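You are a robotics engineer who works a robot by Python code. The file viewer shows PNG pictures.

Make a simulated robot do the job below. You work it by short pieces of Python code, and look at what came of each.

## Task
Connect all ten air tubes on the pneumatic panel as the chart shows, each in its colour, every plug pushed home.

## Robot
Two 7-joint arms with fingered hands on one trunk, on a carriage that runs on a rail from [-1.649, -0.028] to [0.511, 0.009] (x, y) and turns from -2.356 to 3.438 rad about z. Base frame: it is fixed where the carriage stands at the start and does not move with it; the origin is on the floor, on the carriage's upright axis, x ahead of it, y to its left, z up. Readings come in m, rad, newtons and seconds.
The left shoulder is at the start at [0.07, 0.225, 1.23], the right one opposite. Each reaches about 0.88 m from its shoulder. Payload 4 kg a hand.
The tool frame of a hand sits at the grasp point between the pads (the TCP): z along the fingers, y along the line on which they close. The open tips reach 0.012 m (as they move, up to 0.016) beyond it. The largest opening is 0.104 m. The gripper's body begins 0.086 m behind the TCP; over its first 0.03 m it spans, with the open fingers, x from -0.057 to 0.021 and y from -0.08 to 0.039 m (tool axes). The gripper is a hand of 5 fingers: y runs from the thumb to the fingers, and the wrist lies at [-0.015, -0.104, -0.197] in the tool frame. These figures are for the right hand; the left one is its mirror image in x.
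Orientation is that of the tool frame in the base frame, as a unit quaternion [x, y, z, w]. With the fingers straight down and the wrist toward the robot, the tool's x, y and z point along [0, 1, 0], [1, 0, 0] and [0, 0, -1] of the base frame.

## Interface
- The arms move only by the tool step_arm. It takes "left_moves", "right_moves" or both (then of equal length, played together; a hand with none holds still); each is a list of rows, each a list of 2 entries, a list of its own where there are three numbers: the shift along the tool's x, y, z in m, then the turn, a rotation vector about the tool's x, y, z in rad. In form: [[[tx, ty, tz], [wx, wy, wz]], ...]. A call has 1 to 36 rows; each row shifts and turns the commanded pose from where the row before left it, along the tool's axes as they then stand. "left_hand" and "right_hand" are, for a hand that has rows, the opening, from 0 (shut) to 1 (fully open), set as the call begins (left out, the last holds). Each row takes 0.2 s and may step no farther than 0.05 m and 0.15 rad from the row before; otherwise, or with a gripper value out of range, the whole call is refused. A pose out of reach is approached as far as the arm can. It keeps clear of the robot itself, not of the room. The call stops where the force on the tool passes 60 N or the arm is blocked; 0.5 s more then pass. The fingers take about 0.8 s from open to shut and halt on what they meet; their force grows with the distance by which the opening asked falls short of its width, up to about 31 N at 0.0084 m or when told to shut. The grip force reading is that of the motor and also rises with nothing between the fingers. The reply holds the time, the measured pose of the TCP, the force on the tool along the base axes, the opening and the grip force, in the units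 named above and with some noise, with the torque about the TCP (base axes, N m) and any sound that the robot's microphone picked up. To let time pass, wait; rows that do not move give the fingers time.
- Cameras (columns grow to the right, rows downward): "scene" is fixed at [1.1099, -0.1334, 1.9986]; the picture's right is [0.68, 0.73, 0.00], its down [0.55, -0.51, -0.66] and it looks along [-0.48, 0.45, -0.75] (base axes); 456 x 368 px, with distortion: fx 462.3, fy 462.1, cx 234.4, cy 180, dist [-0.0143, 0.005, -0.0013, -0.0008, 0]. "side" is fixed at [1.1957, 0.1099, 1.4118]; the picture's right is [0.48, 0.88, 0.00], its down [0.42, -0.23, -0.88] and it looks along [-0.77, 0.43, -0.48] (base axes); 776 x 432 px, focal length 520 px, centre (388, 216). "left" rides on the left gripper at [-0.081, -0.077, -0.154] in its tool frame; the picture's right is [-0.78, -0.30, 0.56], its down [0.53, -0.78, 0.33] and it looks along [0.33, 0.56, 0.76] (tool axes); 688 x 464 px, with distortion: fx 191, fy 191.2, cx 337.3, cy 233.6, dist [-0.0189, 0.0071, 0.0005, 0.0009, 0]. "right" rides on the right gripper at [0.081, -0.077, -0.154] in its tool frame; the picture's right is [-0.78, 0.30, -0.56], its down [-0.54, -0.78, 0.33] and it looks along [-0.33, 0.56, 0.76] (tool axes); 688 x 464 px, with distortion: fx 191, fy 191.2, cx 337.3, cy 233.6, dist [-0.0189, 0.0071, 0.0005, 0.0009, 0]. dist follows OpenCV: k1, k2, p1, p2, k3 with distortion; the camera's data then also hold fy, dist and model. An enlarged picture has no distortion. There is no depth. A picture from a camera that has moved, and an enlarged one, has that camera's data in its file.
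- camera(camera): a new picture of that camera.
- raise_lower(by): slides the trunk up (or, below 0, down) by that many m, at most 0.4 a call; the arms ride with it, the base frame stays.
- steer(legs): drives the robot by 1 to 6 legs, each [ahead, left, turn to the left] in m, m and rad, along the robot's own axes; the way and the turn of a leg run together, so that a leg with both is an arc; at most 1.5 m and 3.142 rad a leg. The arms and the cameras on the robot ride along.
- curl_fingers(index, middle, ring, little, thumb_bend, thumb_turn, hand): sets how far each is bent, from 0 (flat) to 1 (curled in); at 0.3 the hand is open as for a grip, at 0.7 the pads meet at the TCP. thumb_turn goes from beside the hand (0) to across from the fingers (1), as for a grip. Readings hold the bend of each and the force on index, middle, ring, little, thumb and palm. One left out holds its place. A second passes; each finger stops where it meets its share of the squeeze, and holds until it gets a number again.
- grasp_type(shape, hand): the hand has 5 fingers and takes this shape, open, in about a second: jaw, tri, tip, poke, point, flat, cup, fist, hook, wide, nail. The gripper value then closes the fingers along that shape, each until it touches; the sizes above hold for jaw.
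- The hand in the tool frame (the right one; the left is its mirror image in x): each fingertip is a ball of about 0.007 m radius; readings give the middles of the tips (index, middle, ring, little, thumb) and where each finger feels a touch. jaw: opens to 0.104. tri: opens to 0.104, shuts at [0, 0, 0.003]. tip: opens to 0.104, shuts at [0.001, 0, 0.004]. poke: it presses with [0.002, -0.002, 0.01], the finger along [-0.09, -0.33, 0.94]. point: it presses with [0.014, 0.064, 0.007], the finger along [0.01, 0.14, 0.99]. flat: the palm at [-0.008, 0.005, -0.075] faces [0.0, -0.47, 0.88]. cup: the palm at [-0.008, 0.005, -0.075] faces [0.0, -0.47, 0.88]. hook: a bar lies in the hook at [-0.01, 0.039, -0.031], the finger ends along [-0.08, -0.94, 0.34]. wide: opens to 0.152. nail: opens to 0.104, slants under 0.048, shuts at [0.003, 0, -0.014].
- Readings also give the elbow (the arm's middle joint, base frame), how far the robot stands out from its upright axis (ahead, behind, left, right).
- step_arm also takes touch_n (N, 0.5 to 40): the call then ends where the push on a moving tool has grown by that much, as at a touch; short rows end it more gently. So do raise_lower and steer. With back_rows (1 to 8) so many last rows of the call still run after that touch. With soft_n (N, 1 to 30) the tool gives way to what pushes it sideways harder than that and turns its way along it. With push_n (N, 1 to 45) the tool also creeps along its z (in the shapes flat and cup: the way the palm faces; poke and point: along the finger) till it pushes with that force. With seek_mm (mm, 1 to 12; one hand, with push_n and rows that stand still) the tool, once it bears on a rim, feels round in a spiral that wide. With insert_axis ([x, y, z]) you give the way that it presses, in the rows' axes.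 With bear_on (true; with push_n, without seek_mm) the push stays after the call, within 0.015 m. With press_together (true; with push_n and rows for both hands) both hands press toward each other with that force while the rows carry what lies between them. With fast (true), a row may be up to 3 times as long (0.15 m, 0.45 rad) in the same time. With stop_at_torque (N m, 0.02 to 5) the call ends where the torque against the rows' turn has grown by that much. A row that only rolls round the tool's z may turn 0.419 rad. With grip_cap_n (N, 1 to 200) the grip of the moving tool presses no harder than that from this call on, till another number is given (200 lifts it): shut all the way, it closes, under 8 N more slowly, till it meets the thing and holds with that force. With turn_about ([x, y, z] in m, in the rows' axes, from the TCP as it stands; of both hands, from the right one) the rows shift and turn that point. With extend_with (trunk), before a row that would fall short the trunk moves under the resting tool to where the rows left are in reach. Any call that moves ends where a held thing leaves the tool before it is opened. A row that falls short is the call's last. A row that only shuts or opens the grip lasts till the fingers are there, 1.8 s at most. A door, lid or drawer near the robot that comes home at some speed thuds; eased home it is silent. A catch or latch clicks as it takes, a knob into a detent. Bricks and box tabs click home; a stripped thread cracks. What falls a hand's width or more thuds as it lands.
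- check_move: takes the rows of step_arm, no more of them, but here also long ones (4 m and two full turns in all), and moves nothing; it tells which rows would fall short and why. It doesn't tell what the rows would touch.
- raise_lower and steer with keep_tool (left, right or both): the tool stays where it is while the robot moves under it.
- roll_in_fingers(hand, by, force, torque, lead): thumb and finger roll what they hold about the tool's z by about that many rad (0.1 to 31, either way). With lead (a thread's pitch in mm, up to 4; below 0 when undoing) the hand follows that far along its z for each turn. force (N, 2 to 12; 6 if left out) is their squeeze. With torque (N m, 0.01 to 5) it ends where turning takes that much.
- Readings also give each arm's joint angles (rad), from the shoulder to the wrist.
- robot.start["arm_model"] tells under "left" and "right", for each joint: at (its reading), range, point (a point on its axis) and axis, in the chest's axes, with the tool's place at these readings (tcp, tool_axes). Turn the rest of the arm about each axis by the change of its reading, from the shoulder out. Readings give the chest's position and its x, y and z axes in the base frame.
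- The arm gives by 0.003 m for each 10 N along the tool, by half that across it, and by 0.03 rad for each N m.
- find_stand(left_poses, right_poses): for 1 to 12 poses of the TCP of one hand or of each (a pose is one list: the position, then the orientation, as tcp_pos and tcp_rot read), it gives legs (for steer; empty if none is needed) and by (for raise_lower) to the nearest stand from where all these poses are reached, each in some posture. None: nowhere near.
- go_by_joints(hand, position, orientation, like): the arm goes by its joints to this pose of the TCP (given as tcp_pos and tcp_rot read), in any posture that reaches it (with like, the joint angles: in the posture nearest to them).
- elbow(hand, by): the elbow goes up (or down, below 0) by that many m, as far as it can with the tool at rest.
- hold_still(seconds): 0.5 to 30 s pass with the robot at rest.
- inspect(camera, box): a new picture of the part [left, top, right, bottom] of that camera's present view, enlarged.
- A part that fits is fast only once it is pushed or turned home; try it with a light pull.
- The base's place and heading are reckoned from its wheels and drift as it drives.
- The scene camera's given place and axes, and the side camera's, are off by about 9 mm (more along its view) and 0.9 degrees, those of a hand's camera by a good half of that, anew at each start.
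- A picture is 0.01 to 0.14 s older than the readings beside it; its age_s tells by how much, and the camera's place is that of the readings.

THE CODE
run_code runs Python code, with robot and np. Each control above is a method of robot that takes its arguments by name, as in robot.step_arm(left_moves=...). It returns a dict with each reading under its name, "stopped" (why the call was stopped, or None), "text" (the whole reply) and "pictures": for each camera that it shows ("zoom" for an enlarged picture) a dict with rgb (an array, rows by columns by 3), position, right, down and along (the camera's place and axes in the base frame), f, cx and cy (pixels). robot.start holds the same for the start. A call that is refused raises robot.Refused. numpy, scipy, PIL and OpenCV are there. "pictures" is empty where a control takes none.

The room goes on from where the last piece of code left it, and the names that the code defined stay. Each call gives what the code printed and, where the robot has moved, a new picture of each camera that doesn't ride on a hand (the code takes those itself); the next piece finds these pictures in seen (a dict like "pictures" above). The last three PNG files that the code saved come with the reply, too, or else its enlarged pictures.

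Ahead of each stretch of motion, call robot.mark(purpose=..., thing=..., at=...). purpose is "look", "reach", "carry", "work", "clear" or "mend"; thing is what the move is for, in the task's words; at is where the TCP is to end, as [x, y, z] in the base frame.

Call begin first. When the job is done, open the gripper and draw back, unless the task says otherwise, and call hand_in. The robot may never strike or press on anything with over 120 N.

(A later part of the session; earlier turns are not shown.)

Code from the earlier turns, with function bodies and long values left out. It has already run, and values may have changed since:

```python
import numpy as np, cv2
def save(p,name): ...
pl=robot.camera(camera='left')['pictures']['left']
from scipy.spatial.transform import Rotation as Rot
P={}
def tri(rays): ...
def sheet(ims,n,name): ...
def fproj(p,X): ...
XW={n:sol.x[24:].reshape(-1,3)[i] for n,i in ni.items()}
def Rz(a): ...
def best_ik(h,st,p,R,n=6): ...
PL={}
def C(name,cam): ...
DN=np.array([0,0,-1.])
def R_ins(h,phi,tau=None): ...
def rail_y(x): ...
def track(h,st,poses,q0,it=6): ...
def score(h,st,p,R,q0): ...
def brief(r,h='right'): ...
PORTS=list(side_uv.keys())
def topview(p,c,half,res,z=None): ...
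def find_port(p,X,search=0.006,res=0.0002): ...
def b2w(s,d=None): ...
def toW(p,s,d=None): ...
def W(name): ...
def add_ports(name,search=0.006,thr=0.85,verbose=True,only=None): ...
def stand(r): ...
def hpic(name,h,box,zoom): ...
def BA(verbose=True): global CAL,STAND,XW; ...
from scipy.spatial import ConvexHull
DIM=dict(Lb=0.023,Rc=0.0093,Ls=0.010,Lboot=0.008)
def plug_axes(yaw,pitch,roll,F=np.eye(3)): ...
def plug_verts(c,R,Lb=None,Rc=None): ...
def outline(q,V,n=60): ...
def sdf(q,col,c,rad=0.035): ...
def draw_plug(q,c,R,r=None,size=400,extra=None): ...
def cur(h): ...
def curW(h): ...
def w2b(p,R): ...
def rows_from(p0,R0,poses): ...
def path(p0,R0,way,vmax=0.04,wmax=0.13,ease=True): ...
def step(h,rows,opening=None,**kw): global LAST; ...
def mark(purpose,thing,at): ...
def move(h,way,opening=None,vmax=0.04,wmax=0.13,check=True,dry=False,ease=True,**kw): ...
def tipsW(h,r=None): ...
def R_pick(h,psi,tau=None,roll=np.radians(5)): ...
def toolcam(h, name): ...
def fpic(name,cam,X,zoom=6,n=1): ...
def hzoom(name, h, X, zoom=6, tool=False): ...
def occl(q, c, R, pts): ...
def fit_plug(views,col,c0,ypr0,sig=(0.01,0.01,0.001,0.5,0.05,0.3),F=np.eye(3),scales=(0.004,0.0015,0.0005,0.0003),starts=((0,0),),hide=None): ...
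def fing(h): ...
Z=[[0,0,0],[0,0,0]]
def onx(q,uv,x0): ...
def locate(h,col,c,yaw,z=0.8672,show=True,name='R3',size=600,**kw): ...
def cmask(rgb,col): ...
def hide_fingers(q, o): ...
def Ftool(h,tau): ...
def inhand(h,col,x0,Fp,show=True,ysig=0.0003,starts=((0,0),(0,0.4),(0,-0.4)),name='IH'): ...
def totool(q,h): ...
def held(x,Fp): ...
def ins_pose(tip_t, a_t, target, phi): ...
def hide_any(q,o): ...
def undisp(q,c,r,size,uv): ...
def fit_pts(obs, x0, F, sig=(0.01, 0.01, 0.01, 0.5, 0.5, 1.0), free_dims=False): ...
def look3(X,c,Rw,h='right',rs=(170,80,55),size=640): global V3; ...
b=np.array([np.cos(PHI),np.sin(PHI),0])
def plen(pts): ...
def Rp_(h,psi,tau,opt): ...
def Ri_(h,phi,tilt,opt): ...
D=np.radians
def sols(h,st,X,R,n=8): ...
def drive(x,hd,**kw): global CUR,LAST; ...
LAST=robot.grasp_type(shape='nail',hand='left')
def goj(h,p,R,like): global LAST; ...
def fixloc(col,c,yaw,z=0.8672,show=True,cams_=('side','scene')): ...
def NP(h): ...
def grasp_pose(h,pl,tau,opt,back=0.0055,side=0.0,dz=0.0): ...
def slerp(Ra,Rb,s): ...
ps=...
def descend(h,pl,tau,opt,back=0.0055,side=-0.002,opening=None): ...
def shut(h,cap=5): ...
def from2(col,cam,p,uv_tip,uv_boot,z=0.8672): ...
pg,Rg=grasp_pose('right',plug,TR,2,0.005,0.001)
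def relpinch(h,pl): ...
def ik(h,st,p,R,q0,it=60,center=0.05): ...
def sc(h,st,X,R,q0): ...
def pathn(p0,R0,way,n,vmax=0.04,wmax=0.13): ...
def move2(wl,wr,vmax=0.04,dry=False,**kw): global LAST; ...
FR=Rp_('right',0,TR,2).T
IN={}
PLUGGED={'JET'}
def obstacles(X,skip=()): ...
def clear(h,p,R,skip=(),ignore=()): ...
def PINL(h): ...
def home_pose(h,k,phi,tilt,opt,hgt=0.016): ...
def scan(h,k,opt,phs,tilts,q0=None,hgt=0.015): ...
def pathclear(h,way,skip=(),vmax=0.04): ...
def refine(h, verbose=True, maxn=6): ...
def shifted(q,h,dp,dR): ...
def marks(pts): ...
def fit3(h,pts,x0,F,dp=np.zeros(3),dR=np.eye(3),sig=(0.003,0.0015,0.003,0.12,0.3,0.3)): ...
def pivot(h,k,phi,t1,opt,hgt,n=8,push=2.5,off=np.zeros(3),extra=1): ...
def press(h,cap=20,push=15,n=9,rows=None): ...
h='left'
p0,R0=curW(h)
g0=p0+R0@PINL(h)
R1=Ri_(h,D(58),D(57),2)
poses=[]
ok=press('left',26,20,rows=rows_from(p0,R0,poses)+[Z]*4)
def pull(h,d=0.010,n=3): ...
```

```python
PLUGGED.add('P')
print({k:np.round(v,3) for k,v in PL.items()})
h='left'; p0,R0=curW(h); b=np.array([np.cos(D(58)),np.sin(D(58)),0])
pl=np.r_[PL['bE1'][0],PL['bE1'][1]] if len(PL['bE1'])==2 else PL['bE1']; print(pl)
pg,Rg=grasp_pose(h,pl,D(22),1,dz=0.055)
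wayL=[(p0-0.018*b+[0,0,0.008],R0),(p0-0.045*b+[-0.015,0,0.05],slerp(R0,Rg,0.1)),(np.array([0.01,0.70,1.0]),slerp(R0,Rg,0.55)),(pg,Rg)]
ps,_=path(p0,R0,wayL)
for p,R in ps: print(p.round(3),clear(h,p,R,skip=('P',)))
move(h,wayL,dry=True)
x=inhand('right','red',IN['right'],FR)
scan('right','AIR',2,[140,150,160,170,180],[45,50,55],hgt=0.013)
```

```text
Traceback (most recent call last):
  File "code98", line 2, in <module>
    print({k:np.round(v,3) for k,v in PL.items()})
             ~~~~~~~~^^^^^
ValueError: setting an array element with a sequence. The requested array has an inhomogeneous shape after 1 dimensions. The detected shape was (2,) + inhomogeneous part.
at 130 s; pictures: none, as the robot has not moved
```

```python
def plv(k): return np.r_[PL[k][0],PL[k][1]]
for k in PL: print(k,plv(k).round(3))
h='left'; p0,R0=curW(h); b=np.array([np.cos(D(58)),np.sin(D(58)),0])
pl=plv('bE1')
pg,Rg=grasp_pose(h,pl,D(22),1,dz=0.055)
wayL=[(p0-0.018*b+[0,0,0.008],R0),(p0-0.045*b+[-0.015,0,0.05],slerp(R0,Rg,0.1)),(np.array([0.01,0.70,1.0]),slerp(R0,Rg,0.55)),(pg,Rg)]
ps,_=path(p0,R0,wayL)
for p,R in ps: print(p.round(3),clear(h,p,R,skip=('P',)))
move(h,wayL,dry=True)
x=inhand('right','red',IN['right'],FR)
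scan('right','AIR',2,[140,150,160,170,180],[45,50,55],hgt=0.013)
```

```text
bD2 [-0.098  0.555  0.867  0.027]
bA1 [ 0.622  0.447  0.866 -2.708]
bE1 [-0.107  0.736  0.865 -0.14 ]
bA2 [ 0.607  0.479  0.866 -2.736]
yB1 [ 0.601  0.784  0.865 -2.572]
r2 [0.6   0.388 0.866 3.038]
bE2 [-0.1    0.774  0.866  0.028]
yA2 [0.619 0.605 0.865 2.785]
bC1 [-0.077  0.359  0.867  0.316]
bC2 [-0.086  0.398  0.866  0.29 ]
yB2 [ 0.581  0.818  0.866 -2.624]
yD2 [-0.093  0.638  0.866 -0.496]
bB2 [ 0.59   0.661  0.866 -3.121]
yC2 [-0.099  0.468  0.866 -0.177]
bD1 [-0.102  0.518  0.867 -0.065]
yC1 [-0.105  0.451  0.865 -0.323]
yD1 [-0.108  0.6    0.866 -0.484]
yA1 [0.617 0.585 0.865 2.715]
r1 [0.597 0.347 0.866 3.031]
bB1 [ 0.59   0.623  0.865 -3.056]
[0.151 0.701 0.929] (0.0031, 'l_pip', 'airblock')
[0.136 0.684 0.952] (0.015, 'l_pip', 'pAIR')
[0.115 0.675 0.975] (0.0396, 'l_pip', 'knob')
[0.092 0.678 0.985] (0.0485, 'l_pip', 'knob')
[0.069 0.683 0.992] (0.0619, 'l_pip', 'knob')
[0.044 0.69  0.997] (0.0752, 't_ip', 'knob')
[0.02  0.697 1.   ] (0.0773, 't_ip', 'knob')
[-0.005  0.704  0.998] (0.079, 't_ip', 'knob')
[-0.031  0.711  0.986] (0.0811, 't_ip', 'knob')
[-0.056  0.719  0.965] (0.0884, 't_ip', 'knob')
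[-0.082  0.728  0.938] (0.084, 't_tip', 'table')
[-0.101  0.734  0.916] (0.0626, 't_tip', 'table')
[-0.109  0.737  0.906] (0.053, 't_tip', 'table')
13 rows; check: every row is in reach
left fingertips at the last pose, as now bent (base frame): [[-0.109, 0.746, 0.922], [-0.138, 0.739, 0.959], [-0.156, 0.74, 0.959], [-0.17, 0.739, 0.959], [-0.111, 0.722, 0.923]]
in hand [-0.0103 -0.0013 -0.0089] [18.3 13.  -2.3] 0.00036
right AIR tilt 45 phi 140 (0.0041, 'l_pip', 'manifold') ik 0.0 0.13 [ 0.59 -0.27 -0.87  0.89 -0.46 -0.75  2.  ] elb [0.31 0.24 1.1 ]
right AIR tilt 45 phi 150 (0.0041, 'l_pip', 'manifold') ik 0.0 0.17 [ 0.59 -0.23 -0.82  0.92 -0.26 -0.62  1.7 ] elb [0.33 0.24 1.1 ]
right AIR tilt 45 phi 160 (0.0041, 'l_pip', 'manifold') ik 0.0 0.22 [ 0.63 -0.18 -0.84  0.9   0.07 -0.52  1.37] elb [0.35 0.25 1.1 ]
right AIR tilt 45 phi 170 (0.0041, 'l_pip', 'manifold') ik 0.0 0.27 [ 0.73 -0.13 -0.95  0.83  0.52 -0.44  1.02] elb [0.37 0.27 1.12]
right AIR tilt 45 phi 180 (0.0037, 'l_mcp', 'pP') ik 0.0 0.27 [ 0.82 -0.13 -1.01  0.69  1.09 -0.42  0.47] elb [0.37 0.29 1.14]
right AIR tilt 50 phi 140 (-0.0012, 'l_pip', 'manifold') ik 0.0 0.14 [ 0.55 -0.27 -0.83  0.9  -0.55 -0.66  2.07] elb [0.31 0.23 1.09]
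right AIR tilt 50 phi 150 (-0.0012, 'l_pip', 'manifold') ik 0.0 0.17 [ 0.54 -0.24 -0.75  0.92 -0.3  -0.52  1.7 ] elb [0.33 0.23 1.09]
right AIR tilt 50 phi 160 (-0.0012, 'l_pip', 'manifold') ik 0.0 0.22 [ 0.6  -0.18 -0.78  0.89  0.11 -0.43  1.32] elb [0.34 0.24 1.1 ]
right AIR tilt 50 phi 170 (-0.0012, 'l_pip', 'manifold') ik 0.0 0.28 [ 0.72 -0.12 -0.95  0.8   0.67 -0.35  0.92] elb [0.37 0.27 1.12]
right AIR tilt 50 phi 180 (-0.0012, 'l_pip', 'manifold') ik 0.0 0.26 [ 0.8  -0.14 -0.95  0.64  1.32 -0.4   0.24] elb [0.36 0.29 1.14]
right AIR tilt 55 phi 140 (-0.0065, 'l_pip', 'manifold') ik 0.0 0.13 [ 0.5  -0.27 -0.77  0.9  -0.67 -0.56  2.16] elb [0.31 0.22 1.08]
right AIR tilt 55 phi 150 (-0.0065, 'l_pip', 'manifold') ik 0.0 0.14 [ 0.49 -0.26 -0.64  0.91 -0.33 -0.4   1.66] elb [0.31 0.21 1.08]
right AIR tilt 55 phi 160 (-0.0065, 'l_pip', 'manifold') ik 0.0 0.21 [ 0.57 -0.19 -0.72  0.87  0.2  -0.33  1.21] elb [0.34 0.23 1.09]
right AIR tilt 55 phi 170 (-0.0065, 'l_pip', 'manifold') ik 0.0 0.29 [ 0.72 -0.11 -0.97  0.77  0.91 -0.26  0.76] elb [0.37 0.27 1.12]
right AIR tilt 55 phi 180 (-0.0065, 'l_pip', 'manifold') ik 0.0 0.23 [ 0.78 -0.17 -0.85  0.58  1.53 -0.42 -0.03] elb [0.36 0.28 1.13]
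at 130 s; pictures: scene, side, chk.png
```

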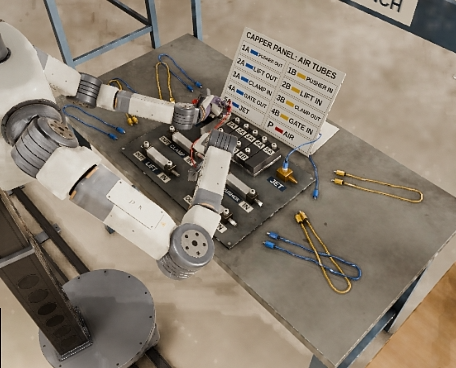

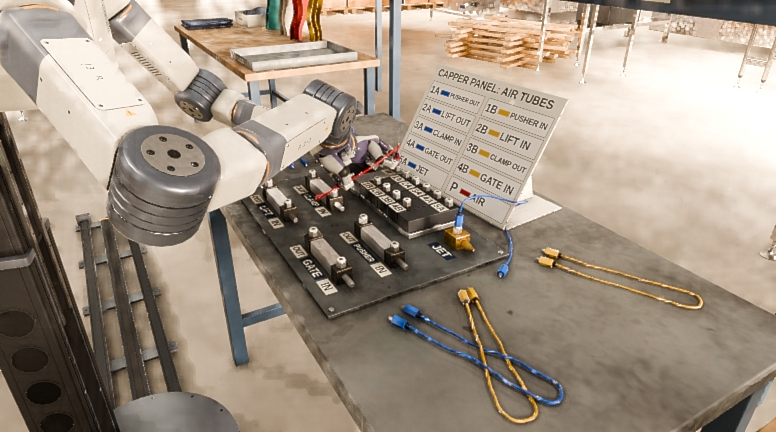

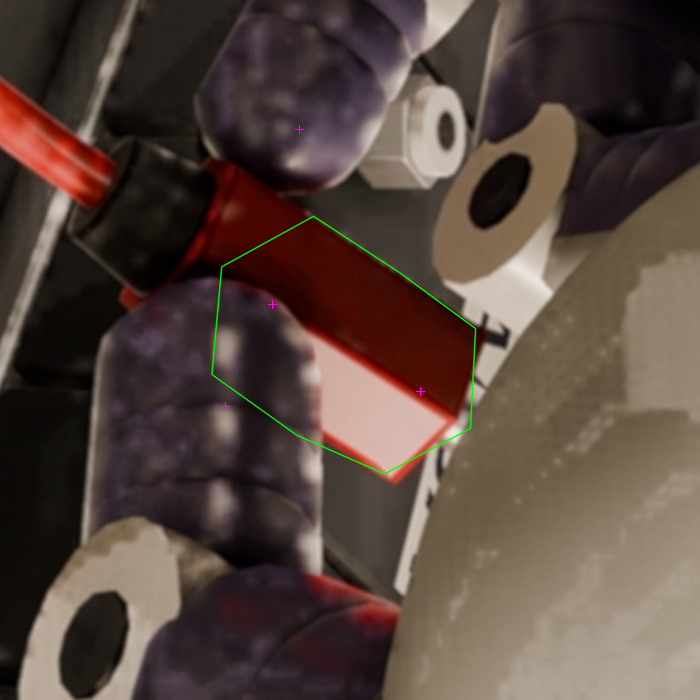

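```python
h='left'; p0,R0=curW(h)
mark('clear','red plug in P',p0-0.045*b+[-0.015,0,0.05])
step(h,[[[float(v) for v in R0.T@np.array([0.001,0.001,-0.001])],[0,0,0]],Z],opening=0.26); fing(h)
p0,R0=curW(h)
pg,Rg=grasp_pose(h,plv('bE1'),D(22),1,dz=0.055)
wayL=[(p0-0.014*b+[0,0,0.012],R0),(p0-0.042*b+[-0.015,0,0.055],slerp(R0,Rg,0.1)),(np.array([0.01,0.70,1.0]),slerp(R0,Rg,0.55)),(pg,Rg)]
mark('reach','blue plug for 1A',pg)
move(h,wayL,vmax=0.035)
save(robot.camera(camera='left')['pictures']['left'],'l.png')
```

```text
t 131.2 stopped None | pos [0.1598, 0.7142, 0.9245] F [-0.7, -0.4, 0.0] T [-0.02, 0.03, -0.02] open 0.0325 grip 0.0
   q [0.581, 0.232, -0.969, 1.196, -0.532, -1.08, 2.693] elbow [-0.0826, 0.3119, 1.087] chest [0.1497, 0.0019, 1.3602] base [0.1468, 0.0027, 1.384]
    ['right_touch: [[0.0029, 0.0047, -0.009], -, -, -, [0.0012, -0.0079, -0.0105]]', "left joints allow a turn about the tool's z of: [3.84, -2.269]", 'stops so far: 1, the hardest at 72 N']
   tips [-0.0022, 0.0215, -0.0144] [-0.003, -0.0248, -0.015] ff [0.0, 0.2, 0.1, 0.0, 0.0, 0.0] tipsW [[0.1349, 0.7162, 0.9344], [0.1742, 0.6916, 0.9352]]
t 134.7 stopped None | pos [-0.1084, 0.7367, 0.9051] F [0.2, 0.6, 0.3] T [-0.01, 0.02, -0.06] open 0.0262 grip 0.2
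   q [0.93, 0.794, -1.267, 0.831, 1.902, -0.524, -0.197] elbow [-0.2464, 0.3558, 1.2164] chest [0.1479, 0.0003, 1.361] base [0.1468, 0.0027, 1.384]
    ['right_touch: [[0.0023, 0.0044, -0.0085], -, -, -, [0.0019, -0.0077, -0.0104]]', "left joints allow a turn about the tool's z of: [0.349, 0.0]", 'stops so far: 1, the hardest at 72 N']
at 135 s; pictures: scene, side, l.png
```

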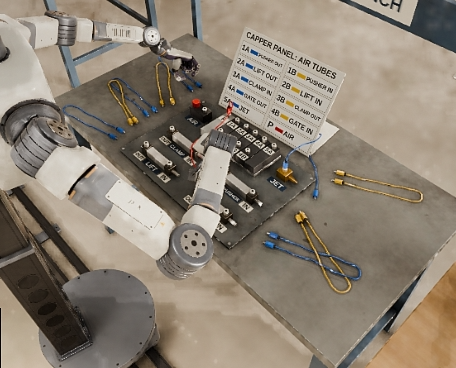

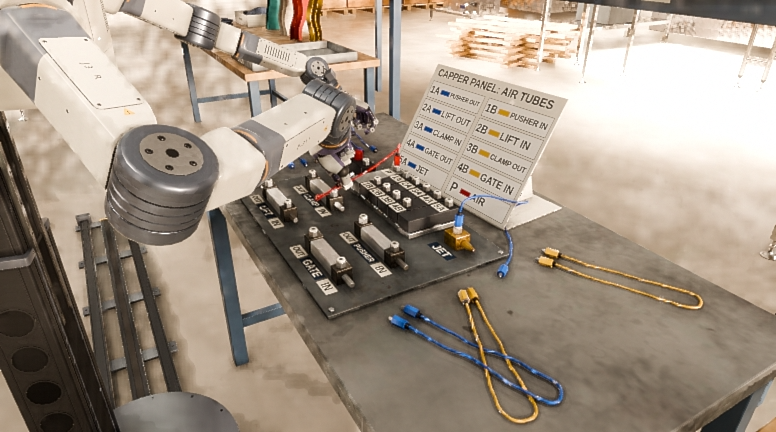

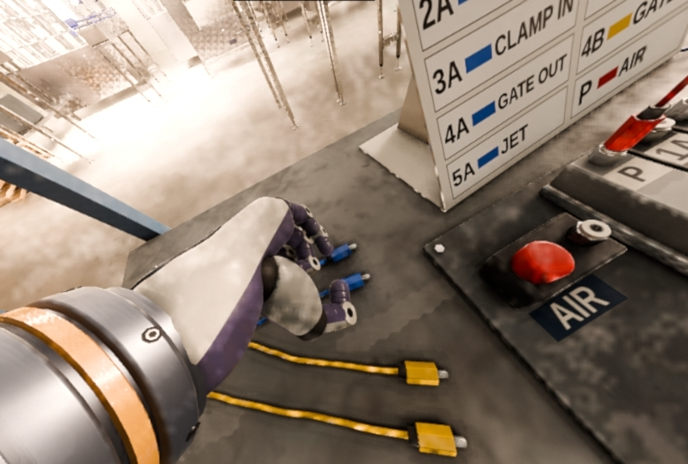

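```python
h='right'; p0,R0=curW(h)
PHI=D(160); R1=Ri_(h,PHI,D(54),2); b=np.array([np.cos(PHI),np.sin(PHI),0])
p1=XW['AIR']+[0,0,0.040]+b*0.007-R1@PINL(h)
Rm=Rot.from_rotvec([0,0,D(-55)]).as_matrix()@Rp_(h,D(90),D(-12),2)
wayR=[(np.array([0.23,0.56,1.02]),Rm),(p1+[0.02,-0.012,0.03],slerp(Rm,R1,0.85)),(p1,R1)]
ps,_=path(p0,R0,wayR)
for p,R in ps: print(p.round(3),clear(h,p,R))
move(h,wayR,dry=True)
tr=track(h,stand(LAST),[w2b(*x) for x in ps],LAST[h+'_joint angles'])
for q,e,m,pts in tr: print(q.round(2),round(e,3),round(m,2),pts[3].round(2),pts[5].round(2))
```

```text
[0.357 0.476 1.003] (0.1025, 'i_tip', 'pPUSHER_OUT')
[0.346 0.483 1.007] (0.1039, 'i_tip', 'pPUSHER_OUT')
[0.332 0.492 1.011] (0.1056, 't_tip', 'pPUSHER_OUT')
[0.318 0.501 1.014] (0.1072, 't_tip', 'pPUSHER_OUT')
[0.304 0.511 1.016] (0.1098, 't_ip', 'pPUSHER_OUT')
[0.289 0.521 1.018] (0.1117, 't_ip', 'pPUSHER_OUT')
[0.273 0.531 1.019] (0.1152, 't_ip', 'pPUSHER_OUT')
[0.258 0.541 1.02 ] (0.121, 't_ip', 'pPUSHER_OUT')
[0.242 0.552 1.02 ] (0.1192, 'i_dip', 'p2B')
[0.225 0.563 1.02 ] (0.113, 'i_dip', 'p1B')
[0.208 0.575 1.019] (0.109, 'i_dip', 'p1B')
[0.189 0.588 1.016] (0.1047, 'i_tip', 'p1B')
[0.17  0.601 1.013] (0.0962, 'm_pip', 'pP')
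[0.151 0.614 1.008] (0.0811, 'm_pip', 'pP')
[0.132 0.627 1.002] (0.0649, 'r_pip', 'pP')
[0.113 0.64  0.994] (0.0489, 'r_pip', 'pP')
[0.096 0.651 0.986] (0.0358, 'r_pip', 'pP')
[0.08  0.661 0.975] (0.0277, 'r_pip', 'pP')
[0.07  0.667 0.958] (0.0258, 'l_pip', 'pP')
[0.066 0.669 0.95 ] (0.0216, 'l_pip', 'manifold')
20 rows; check: every row is in reach
right fingertips at the last pose, as now bent (base frame): [[0.079, 0.675, 0.961], [0.112, 0.649, 0.975], [0.125, 0.641, 0.966], [0.136, 0.636, 0.96], [0.072, 0.652, 0.962]]
[ 0.71  0.83 -1.    1.87  1.35 -0.91 -1.1 ] 0.0 0.64 [0.65 0.15 1.19] [0.46 0.41 1.19]
[ 0.73  0.79 -1.    1.86  1.31 -0.93 -0.96] 0.0 0.66 [0.64 0.16 1.18] [0.45 0.42 1.19]
[ 0.75  0.74 -1.    1.83  1.26 -0.96 -0.79] 0.0 0.68 [0.63 0.17 1.18] [0.44 0.43 1.2 ]
[ 0.77  0.69 -1.    1.8   1.22 -0.98 -0.63] 0.0 0.71 [0.62 0.19 1.17] [0.42 0.44 1.2 ]
[ 0.79  0.64 -1.    1.77  1.17 -1.   -0.48] 0.0 0.75 [0.61 0.2  1.17] [0.41 0.45 1.2 ]
[ 0.82  0.58 -1.01  1.73  1.14 -1.02 -0.33] 0.0 0.79 [0.59 0.21 1.17] [0.39 0.46 1.21]
[ 0.84  0.53 -1.01  1.68  1.1  -1.04 -0.19] 0.0 0.83 [0.58 0.23 1.17] [0.38 0.47 1.21]
[ 0.86  0.47 -1.02  1.63  1.07 -1.06 -0.05] 0.0 0.87 [0.56 0.24 1.17] [0.36 0.48 1.21]
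[ 0.88  0.42 -1.03  1.57  1.04 -1.07  0.08] 0.0 0.82 [0.55 0.25 1.17] [0.35 0.5  1.21]
[ 0.89  0.37 -1.03  1.52  1.02 -1.06  0.21] 0.0 0.77 [0.53 0.26 1.16] [0.33 0.51 1.21]
[ 0.87  0.34 -1.02  1.49  0.98 -1.    0.31] 0.0 0.74 [0.52 0.26 1.16] [0.33 0.51 1.2 ]
[ 0.85  0.3  -1.02  1.45  0.93 -0.93  0.43] 0.0 0.7 [0.51 0.26 1.15] [0.31 0.51 1.19]
[ 0.82  0.25 -1.01  1.41  0.87 -0.87  0.55] 0.0 0.65 [0.5  0.26 1.14] [0.3  0.52 1.17]
[ 0.8   0.2  -1.    1.36  0.79 -0.8   0.67] 0.0 0.6 [0.48 0.26 1.13] [0.29 0.52 1.16]
[ 0.77  0.14 -0.98  1.3   0.7  -0.73  0.81] 0.0 0.55 [0.46 0.26 1.13] [0.27 0.52 1.14]
[ 0.74  0.08 -0.96  1.24  0.59 -0.67  0.94] 0.0 0.48 [0.44 0.26 1.12] [0.25 0.52 1.13]
[ 0.7   0.01 -0.94  1.17  0.47 -0.6   1.09] 0.0 0.41 [0.41 0.26 1.11] [0.23 0.52 1.11]
[ 0.67 -0.06 -0.89  1.08  0.32 -0.53  1.24] 0.0 0.34 [0.39 0.25 1.1 ] [0.21 0.52 1.09]
[ 0.64 -0.12 -0.86  0.99  0.2  -0.46  1.35] 0.0 0.28 [0.36 0.24 1.1 ] [0.2  0.51 1.06]
[ 0.63 -0.15 -0.85  0.94  0.14 -0.42  1.41] 0.0 0.25 [0.36 0.24 1.1 ] [0.19 0.51 1.05]
at 135 s; pictures: scene, side
```

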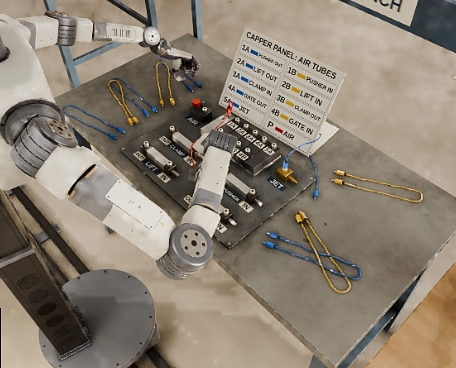

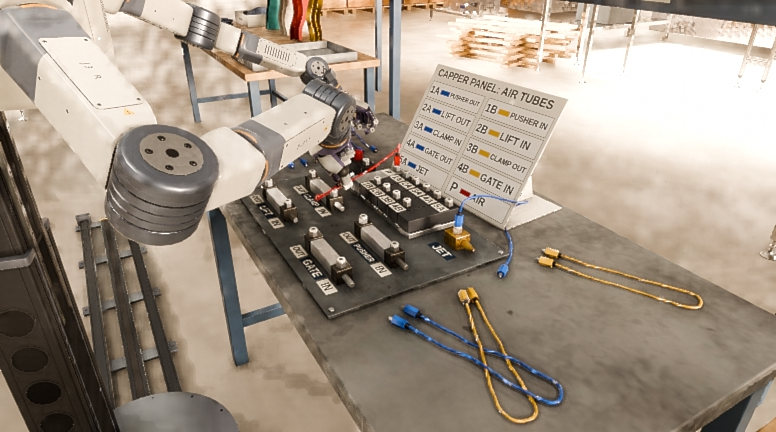

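```python
a=fpic('SC','scene',np.array([0.26,0.5,0.95]),zoom=2.6); s_=fpic('SD','side',np.array([0.26,0.5,0.97]),zoom=3)
save(P['SC'],'a.png'); save(P['SD'],'b.png'); save(robot.camera(camera='right')['pictures']['right'],'c.png')
```

```text
at 135 s; pictures: a.png, b.png, c.png
```

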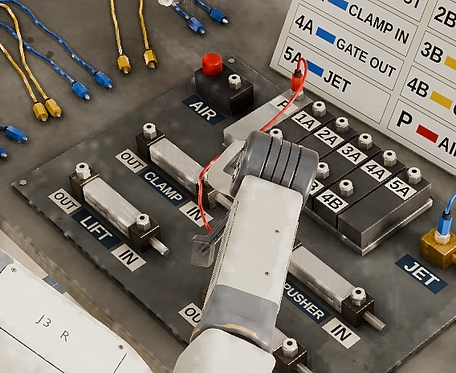

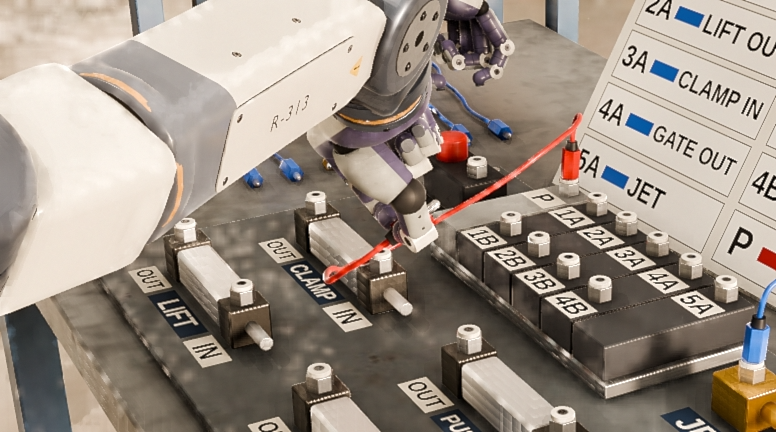

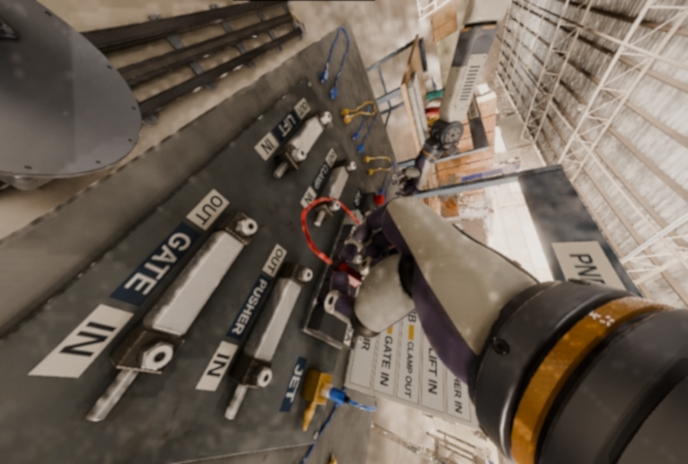

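```python
def views(X,cams,c=None,Rw=None,half=0.028,size=600,name='chk.png',extra=()):
    global V4
    ims=[];qs=[];Ms=[]
    for cm in cams:
        qq=hzoom('V'+cm,cm,X) if cm in('left','right') else fpic('V'+cm,cm,X)
        rr=half*qq['f']/((X-qq['position'])@qq['along'])
        u,v=fproj(qq,X)[0]; s=size/(2*rr); M=np.array([[s,0,size/2-s*u],[0,s,size/2-s*v]]); im=cv2.warpAffine(qq['rgb'],M,(size,size),flags=cv2.INTER_CUBIC)
        T=lambda Y:(fproj(qq,Y)*s+M[:,2])
        if c is not None:
            uv=T(plug_verts(c,Rw)); hh=uv[ConvexHull(uv).vertices]; cv2.polylines(im,[(hh*16).astype(np.int32)],True,(0,255,0),1,cv2.LINE_AA,4)
            cv2.drawMarker(im,tuple(int(round(w)) for w in T(c+Rw[:,0]*(DIM['Lb']/2+DIM['Ls']))[0]),(255,0,255),cv2.MARKER_CROSS,11,1)
        for k in PORTS:
            if np.linalg.norm(XW[k]-X)<0.04:
                an=np.linspace(0,2*np.pi,40); ring=XW[k]+0.007*np.stack([np.cos(an),np.sin(an),0*an],1)
                cv2.polylines(im,[(T(ring)*16).astype(np.int32)],True,(0,255,255),1,cv2.LINE_AA,4); cv2.drawMarker(im,tuple(int(round(w)) for w in T(XW[k])[0]),(0,255,255),cv2.MARKER_CROSS,11,1)
        for e in extra: cv2.drawMarker(im,tuple(int(round(w)) for w in T(e)[0]),(0,255,0),cv2.MARKER_TILTED_CROSS,9,1)
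        ims.append(im);qs.append(qq);Ms.append(M)
    V4=dict(qs=qs,Ms=Ms,size=size,cams=cams); sheet(ims,min(len(cams),3) if len(cams)!=4 else 2,name)
def vray(u,v):
    n=len(V4['qs']); nc=min(n,3) if n!=4 else 2; sz=V4['size']; i=int(v//sz)*nc+int(u//sz); M=V4['Ms'][i]
    uu,vv=(np.array([u%sz,v%sz])-M[:,2])/M[0,0]; q=V4['qs'][i]
    d=q['along']+q['right']*(uu-q['cx'])/q['f']+q['down']*(vv-q['cy'])/q['f']; return q['position'],d/np.linalg.norm(d)
def vtri(*pts):
    X,e=tri([vray(*p) for p in pts]); print('tri',X.round(4),(np.array(e)*1000).round(1)); return X
mark('carry','red plug to AIR',p1)
move('right',wayR,vmax=0.035); fing('right')
views(XW['AIR']+[0,0,0.02],['right','left','side','scene'],half=0.035)
```

```text
t 139.2 stopped None | pos [0.0675, 0.6675, 0.9509] F [0.0, 0.3, 0.4] T [-0.03, -0.01, -0.01] open 0.0068 grip 3.0
   q [0.592, -0.175, -0.773, 0.956, 0.152, -0.433, 1.316] elbow [0.3489, 0.237, 1.0934] chest [0.1478, 0.002, 1.3618] base [0.1468, 0.0027, 1.384]
    ['right_touch: [[0.0011, 0.0047, -0.0077], -, -, -, [0.0018, -0.0079, -0.0101]]', "right joints allow a turn about the tool's z of: [0.0, -1.047]", 'stops so far: 1, the hardest at 72 N']
   tips [0.0031, 0.0101, -0.0127] [0.0018, -0.0137, -0.0149] ff [3.2, 0.1, 0.0, 0.0, 3.2, 0.1] tipsW [[0.078, 0.6738, 0.9609], [0.0722, 0.6505, 0.9612]]
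at 139 s; pictures: scene, side, chk.png
```

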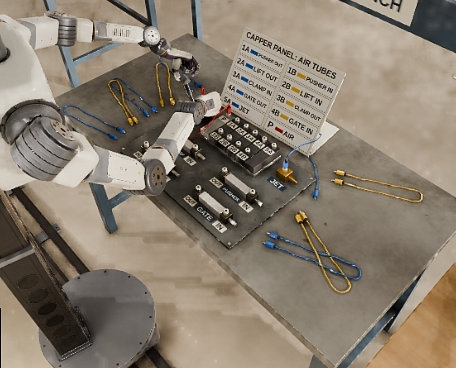

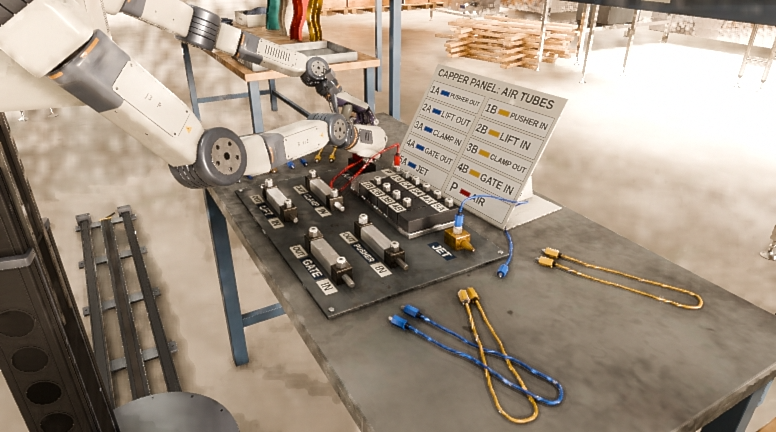

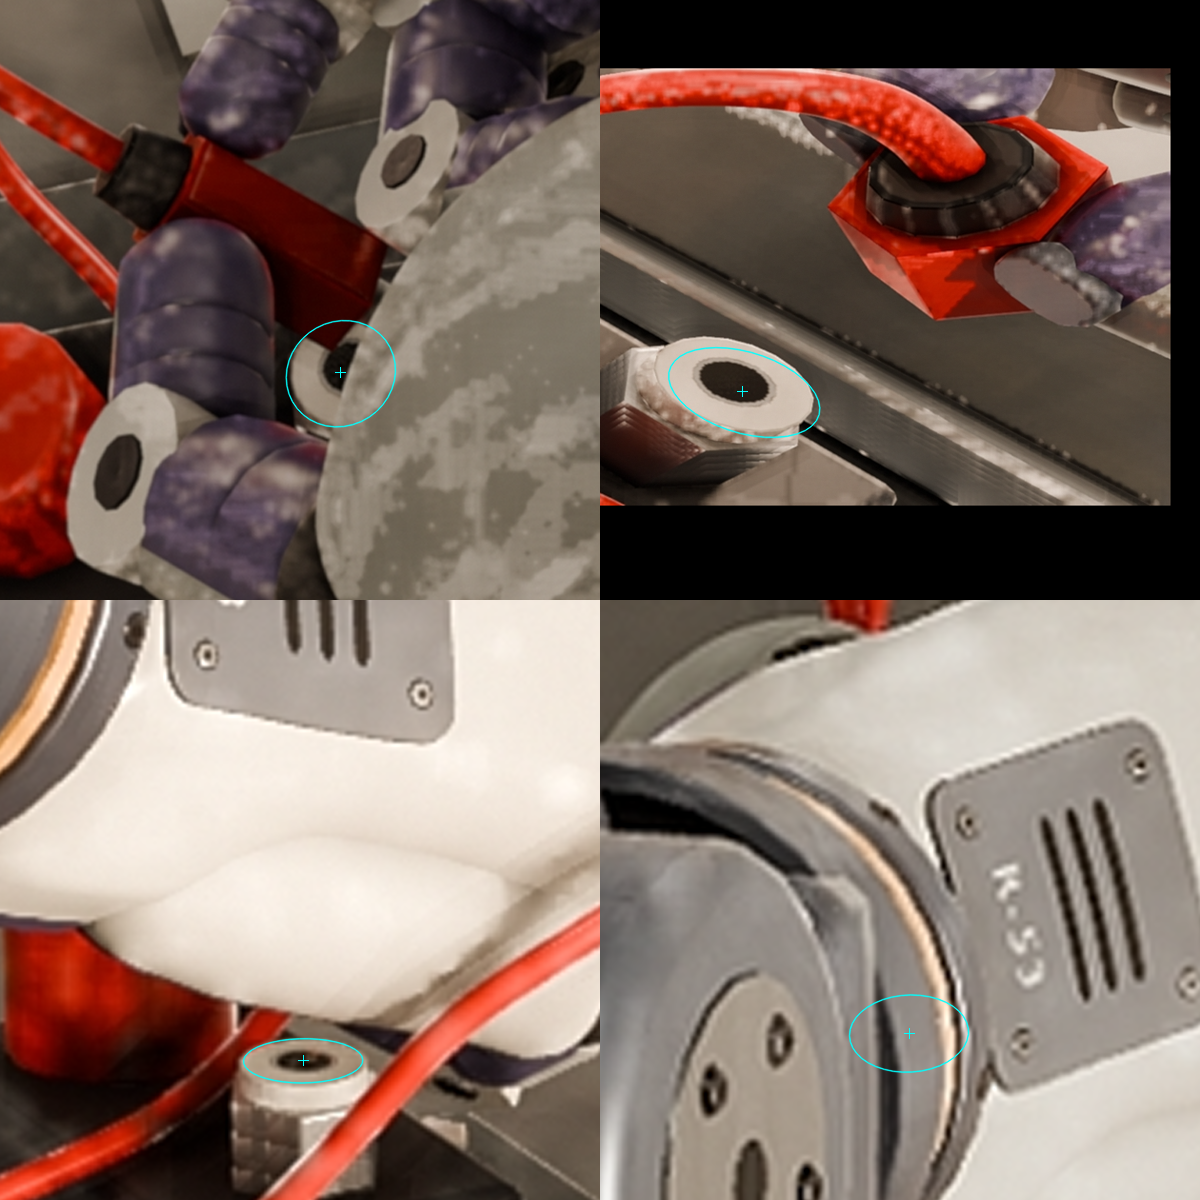

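```python
hzoom('w1','left',XW['AIR']+[0,-0.03,0.02],zoom=2.2); hzoom('w2','right',XW['AIR']+[-0.02,0,0.02],zoom=2.2); fpic('w3','side',XW['AIR']+[0.03,-0.03,0.02],zoom=4)
save(P['w1'],'a.png'); save(P['w2'],'b.png'); save(P['w3'],'c.png')
```

```text
at 139 s; pictures: a.png, b.png, c.png
```

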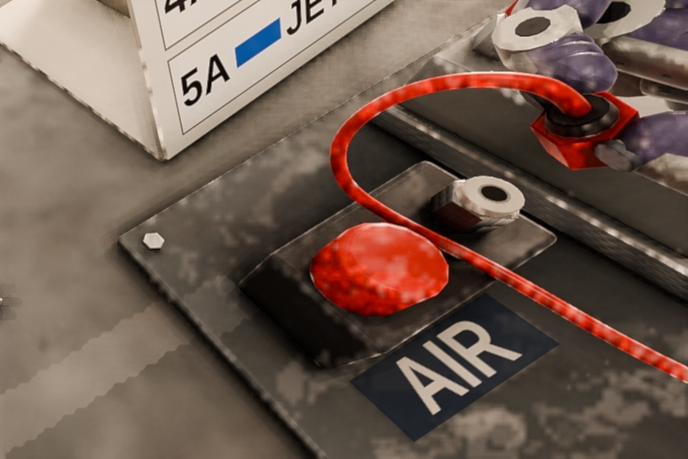

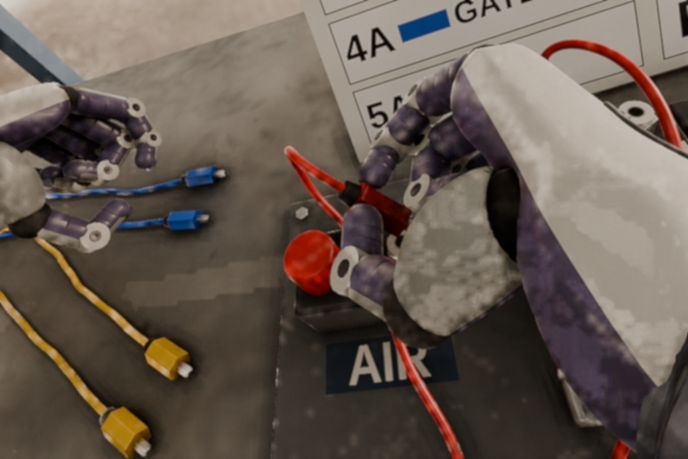

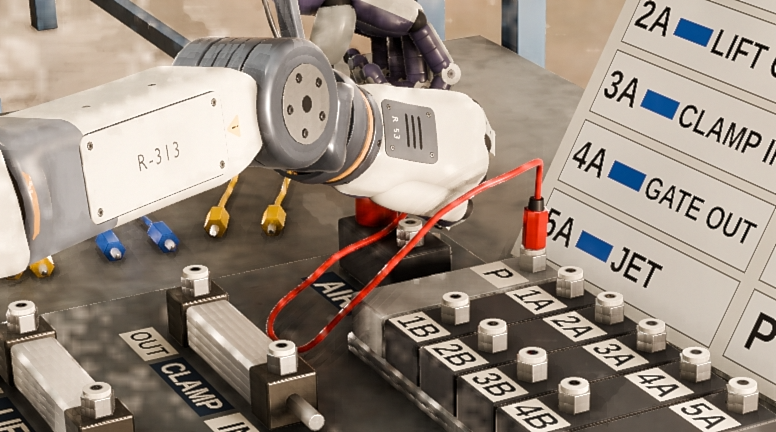

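```python
def vfix(u,v,X):
    # shift that view's centre so that X projects at the marked point
    n=len(V4['qs']); nc=min(n,3) if n!=4 else 2; sz=V4['size']; i=int(v//sz)*nc+int(u//sz); M=V4['Ms'][i]
    uv=(np.array([u%sz,v%sz])-M[:,2])/M[0,0]; q=dict(V4['qs'][i]); d=uv-fproj(q,X)[0]; q['cx']+=d[0]; q['cy']+=d[1]; V4['qs'][i]=q
def vobs(pts):
    n=len(V4['qs']); nc=min(n,3) if n!=4 else 2; sz=V4['size']; out=[]
    for kind,u,v in pts:
        i=int(v//sz)*nc+int(u//sz); M=V4['Ms'][i]; out.append((V4['qs'][i],kind,(np.array([u%sz,v%sz])-M[:,2])/M[0,0]))
    return out
def vdraw(c,Rw,name='chk.png'):
    ims=[];sz=V4['size']
    for qq,M in zip(V4['qs'],V4['Ms']):
        im=cv2.warpAffine(qq['rgb'],M,(sz,sz),flags=cv2.INTER_CUBIC); T=lambda Y:(fproj(qq,Y)*M[0,0]+M[:,2])
        uv=T(plug_verts(c,Rw)); hh=uv[ConvexHull(uv).vertices]; cv2.polylines(im,[(hh*16).astype(np.int32)],True,(0,255,0),1,cv2.LINE_AA,4)
        for s in (DIM['Lb']/2+DIM['Ls'],-DIM['Lb']/2-DIM['Lboot']): cv2.drawMarker(im,tuple(int(round(w)) for w in T(c+Rw[:,0]*s)[0]),(255,0,255),cv2.MARKER_CROSS,11,1)
        ims.append(im)
    n=len(ims); sheet(ims,min(n,3) if n!=4 else 2,name)
vfix(734,382,XW['AIR']); vfix(346,369,XW['AIR'])
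B=vtri((113,160),(945,160))
h='right'; p,R=curW(h); print('boot tool',R.T@(B-p))
Fw=R@FR
x0=np.r_[p+R@np.array([-0.004,-0.002,-0.009]),0,0,0]
x,rr=fit_pts(vobs([('boot',113,160),('boot',945,160),('rear',194,135),('rear',133,237),('front',388,247),('front',369,309),('front',332,347),('rear',829,207),('rear',1109,167),('rear',1034,121),('front',863,272),('front',936,319)]),x0,Fw); print(x,rr)
Rw=plug_axes(*x[3:6],Fw); tip=x[:3]+Rw[:,0]*0.0216; print('tip',tip,tip-XW['AIR'],'a',Rw[:,0],'a_t',R.T@Rw[:,0],'c_t',R.T@(x[:3]-p))
vdraw(x[:3],Rw)
```

```text
tri [0.0628 0.6679 0.9642] [0.3 0.3]
boot tool [ 0.013  -0.0006 -0.0047]
[ 0.0757  0.6619  0.9509 -0.0675 -0.6236  0.0209] [[-0.5, -0.4], [0.1, 0.2], [0.0, -0.5], [0.0, 0.3], [0.4, -0.3], [0.3, -0.0], [-0.2, 1.1], [-0.8, -0.1], [0.8, 0.2], [-0.3, -0.8], [0.5, -0.0], [-0.4, 0.5]]
tip [0.09   0.6553 0.9362] [ 0.0124 -0.0053  0.0172] a [ 0.6663 -0.3028 -0.6814] a_t [-0.9808 -0.0547 -0.187 ] c_t [-0.0061 -0.0018 -0.0083]
at 139 s; pictures: chk.png
```

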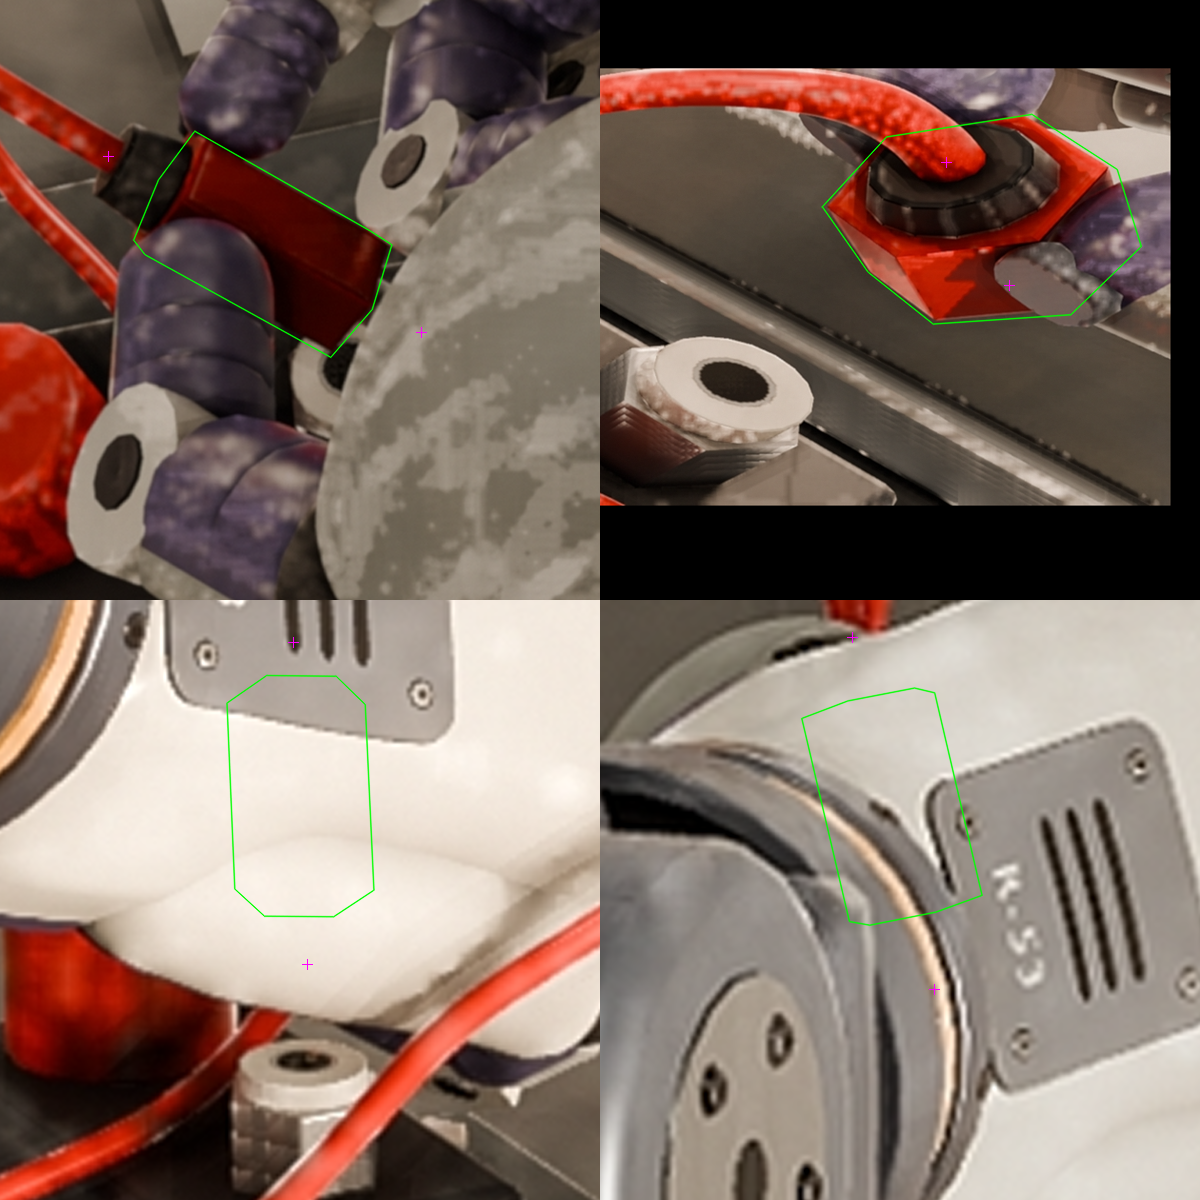

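```python
h='right'; p,R=curW(h)
tip_t=R.T@(tip-p); a_t=R.T@Rw[:,0]; print(tip_t,a_t)
for ph in (110,120,130,140,150,160):
    for t in (50,56,62,68,74):
        Rr=Ri_(h,D(ph),D(t),2); pe=XW['AIR']+[0,0,-0.001]-Rr@tip_t
        ph_,Rh=home_pose(h,'AIR',D(ph),D(t),2,0.015)
        q,e,m,pts=ik(h,stand(LAST),*w2b(ph_,Rh),LAST[h+'_joint angles'],it=40)
        print(ph,t,'entry',clear(h,pe,Rr,skip=('AIR',)),'home',clear(h,ph_,Rh,skip=('AIR',)),round(e,3),round(m,2))
```

```text
[-0.0272 -0.003  -0.0124] [-0.9808 -0.0547 -0.187 ]
110 50 entry (0.0093, 't_ip', 'knob') home (0.0076, 'l_pip', 'manifold') 0.013 0.0
110 56 entry (0.0103, 't_ip', 'knob') home (0.0053, 'l_pip', 'manifold') 0.009 0.0
110 62 entry (0.0109, 't_ip', 'knob') home (0.0035, 'l_prox', 'manifold') 0.012 0.0
110 68 entry (0.0087, 'l_mcp', 'manifold') home (-0.0031, 'l_mcp', 'manifold') 0.023 0.0
110 74 entry (0.0028, 'l_mcp', 'manifold') home (-0.0043, 'l_mcp', 'manifold') 0.039 0.0
120 50 entry (0.0093, 't_ip', 'knob') home (0.0024, 'l_pip', 'manifold') 0.0 0.02
120 56 entry (0.0104, 't_ip', 'knob') home (-0.0017, 'l_pip', 'manifold') 0.0 0.03
120 62 entry (0.0089, 'l_pip', 'manifold') home (-0.002, 'l_prox', 'manifold') 0.0 0.03
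120 68 entry (0.0051, 'l_prox', 'manifold') home (-0.0067, 'l_prox', 'manifold') 0.004 0.0
120 74 entry (-0.0022, 'l_mcp', 'manifold') home (-0.0148, 'l_mcp', 'manifold') 0.023 0.0
130 50 entry (0.0102, 't_ip', 'knob') home (0.0008, 'l_pip', 'manifold') 0.0 0.09
130 56 entry (0.0085, 'l_pip', 'manifold') home (-0.0054, 'l_pip', 'manifold') 0.0 0.1
130 62 entry (0.0058, 'l_pip', 'manifold') home (-0.0074, 'l_pip', 'manifold') 0.0 0.1
130 68 entry (0.0022, 'l_prox', 'manifold') home (-0.0095, 'l_prox', 'manifold') 0.0 0.07
130 74 entry (-0.0032, 'l_prox', 'manifold') home (-0.0148, 'l_mcp', 'manifold') 0.07 0.0
140 50 entry (0.0105, 'l_pip', 'manifold') home (0.0008, 'l_pip', 'manifold') 0.0 0.15
140 56 entry (0.007, 'l_pip', 'manifold') home (-0.0055, 'l_pip', 'manifold') 0.0 0.14
140 62 entry (0.004, 'l_pip', 'manifold') home (-0.0114, 'l_pip', 'manifold') 0.0 0.12
140 68 entry (0.0018, 'l_prox', 'manifold') home (-0.0095, 'l_prox', 'manifold') 0.0 0.13
140 74 entry (-0.0042, 'l_prox', 'manifold') home (-0.0168, 'l_prox', 'manifold') 0.0 0.06
150 50 entry (0.0101, 'l_pip', 'manifold') home (0.0008, 'l_pip', 'manifold') 0.0 0.21
150 56 entry (0.0065, 'l_pip', 'manifold') home (-0.0055, 'l_pip', 'manifold') 0.0 0.19
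150 62 entry (0.0034, 'l_pip', 'manifold') home (-0.0116, 'l_pip', 'manifold') 0.0 0.14
150 68 entry (0.0015, 'l_pip', 'manifold') home (-0.011, 'l_pip', 'manifold') 0.0 0.09
150 74 entry (-0.0042, 'l_prox', 'manifold') home (-0.0168, 'l_prox', 'manifold') 0.0 0.1
160 50 entry (0.0105, 'l_pip', 'manifold') home (0.0008, 'l_pip', 'manifold') 0.0 0.27
160 56 entry (0.0069, 'l_pip', 'manifold') home (-0.0055, 'l_pip', 'manifold') 0.0 0.26
160 62 entry (0.0039, 'l_pip', 'manifold') home (-0.0116, 'l_pip', 'manifold') 0.0 0.26
160 68 entry (0.0018, 'l_prox', 'manifold') home (-0.0112, 'l_pip', 'manifold') 0.0 0.27
160 74 entry (-0.0042, 'l_prox', 'manifold') home (-0.0168, 'l_prox', 'manifold') 0.0 0.28
at 139 s; pictures: none, as the robot has not moved
```

```python
h='right'; PHI=D(160); R1=Ri_(h,PHI,D(61),2)
pe=XW['AIR']+[0,0,0.006]-R1@tip_t
mark('carry','red plug to AIR',pe)
move(h,[(pe,R1)],vmax=0.012); 
p,R=curW(h); c=p+R@(tip_t-a_t*0.0216); Rw2=R@Ri_(h,PHI,D(54),2).T@Rw
views(XW['AIR']+[0,0,0.012],['right','left'],c,Rw2,half=0.03,size=800)
```

```text
t 140.4 stopped None | pos [0.0567, 0.6727, 0.9429] F [0.0, 0.1, -0.8] T [0.0, 0.02, 0.01] open 0.0068 grip 3.0
   q [0.635, -0.166, -0.878, 0.827, 0.159, -0.218, 1.496] elbow [0.3518, 0.2456, 1.1021] chest [0.1479, 0.0018, 1.3615] base [0.1468, 0.0027, 1.384]
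    ['right_touch: [[0.0017, 0.0051, -0.0081], -, -, -, [0.002, -0.0076, -0.0099]]', "right joints allow a turn about the tool's z of: [0.175, -0.698]", 'stops so far: 1, the hardest at 72 N']
at 140 s; pictures: scene, side, chk.png
```

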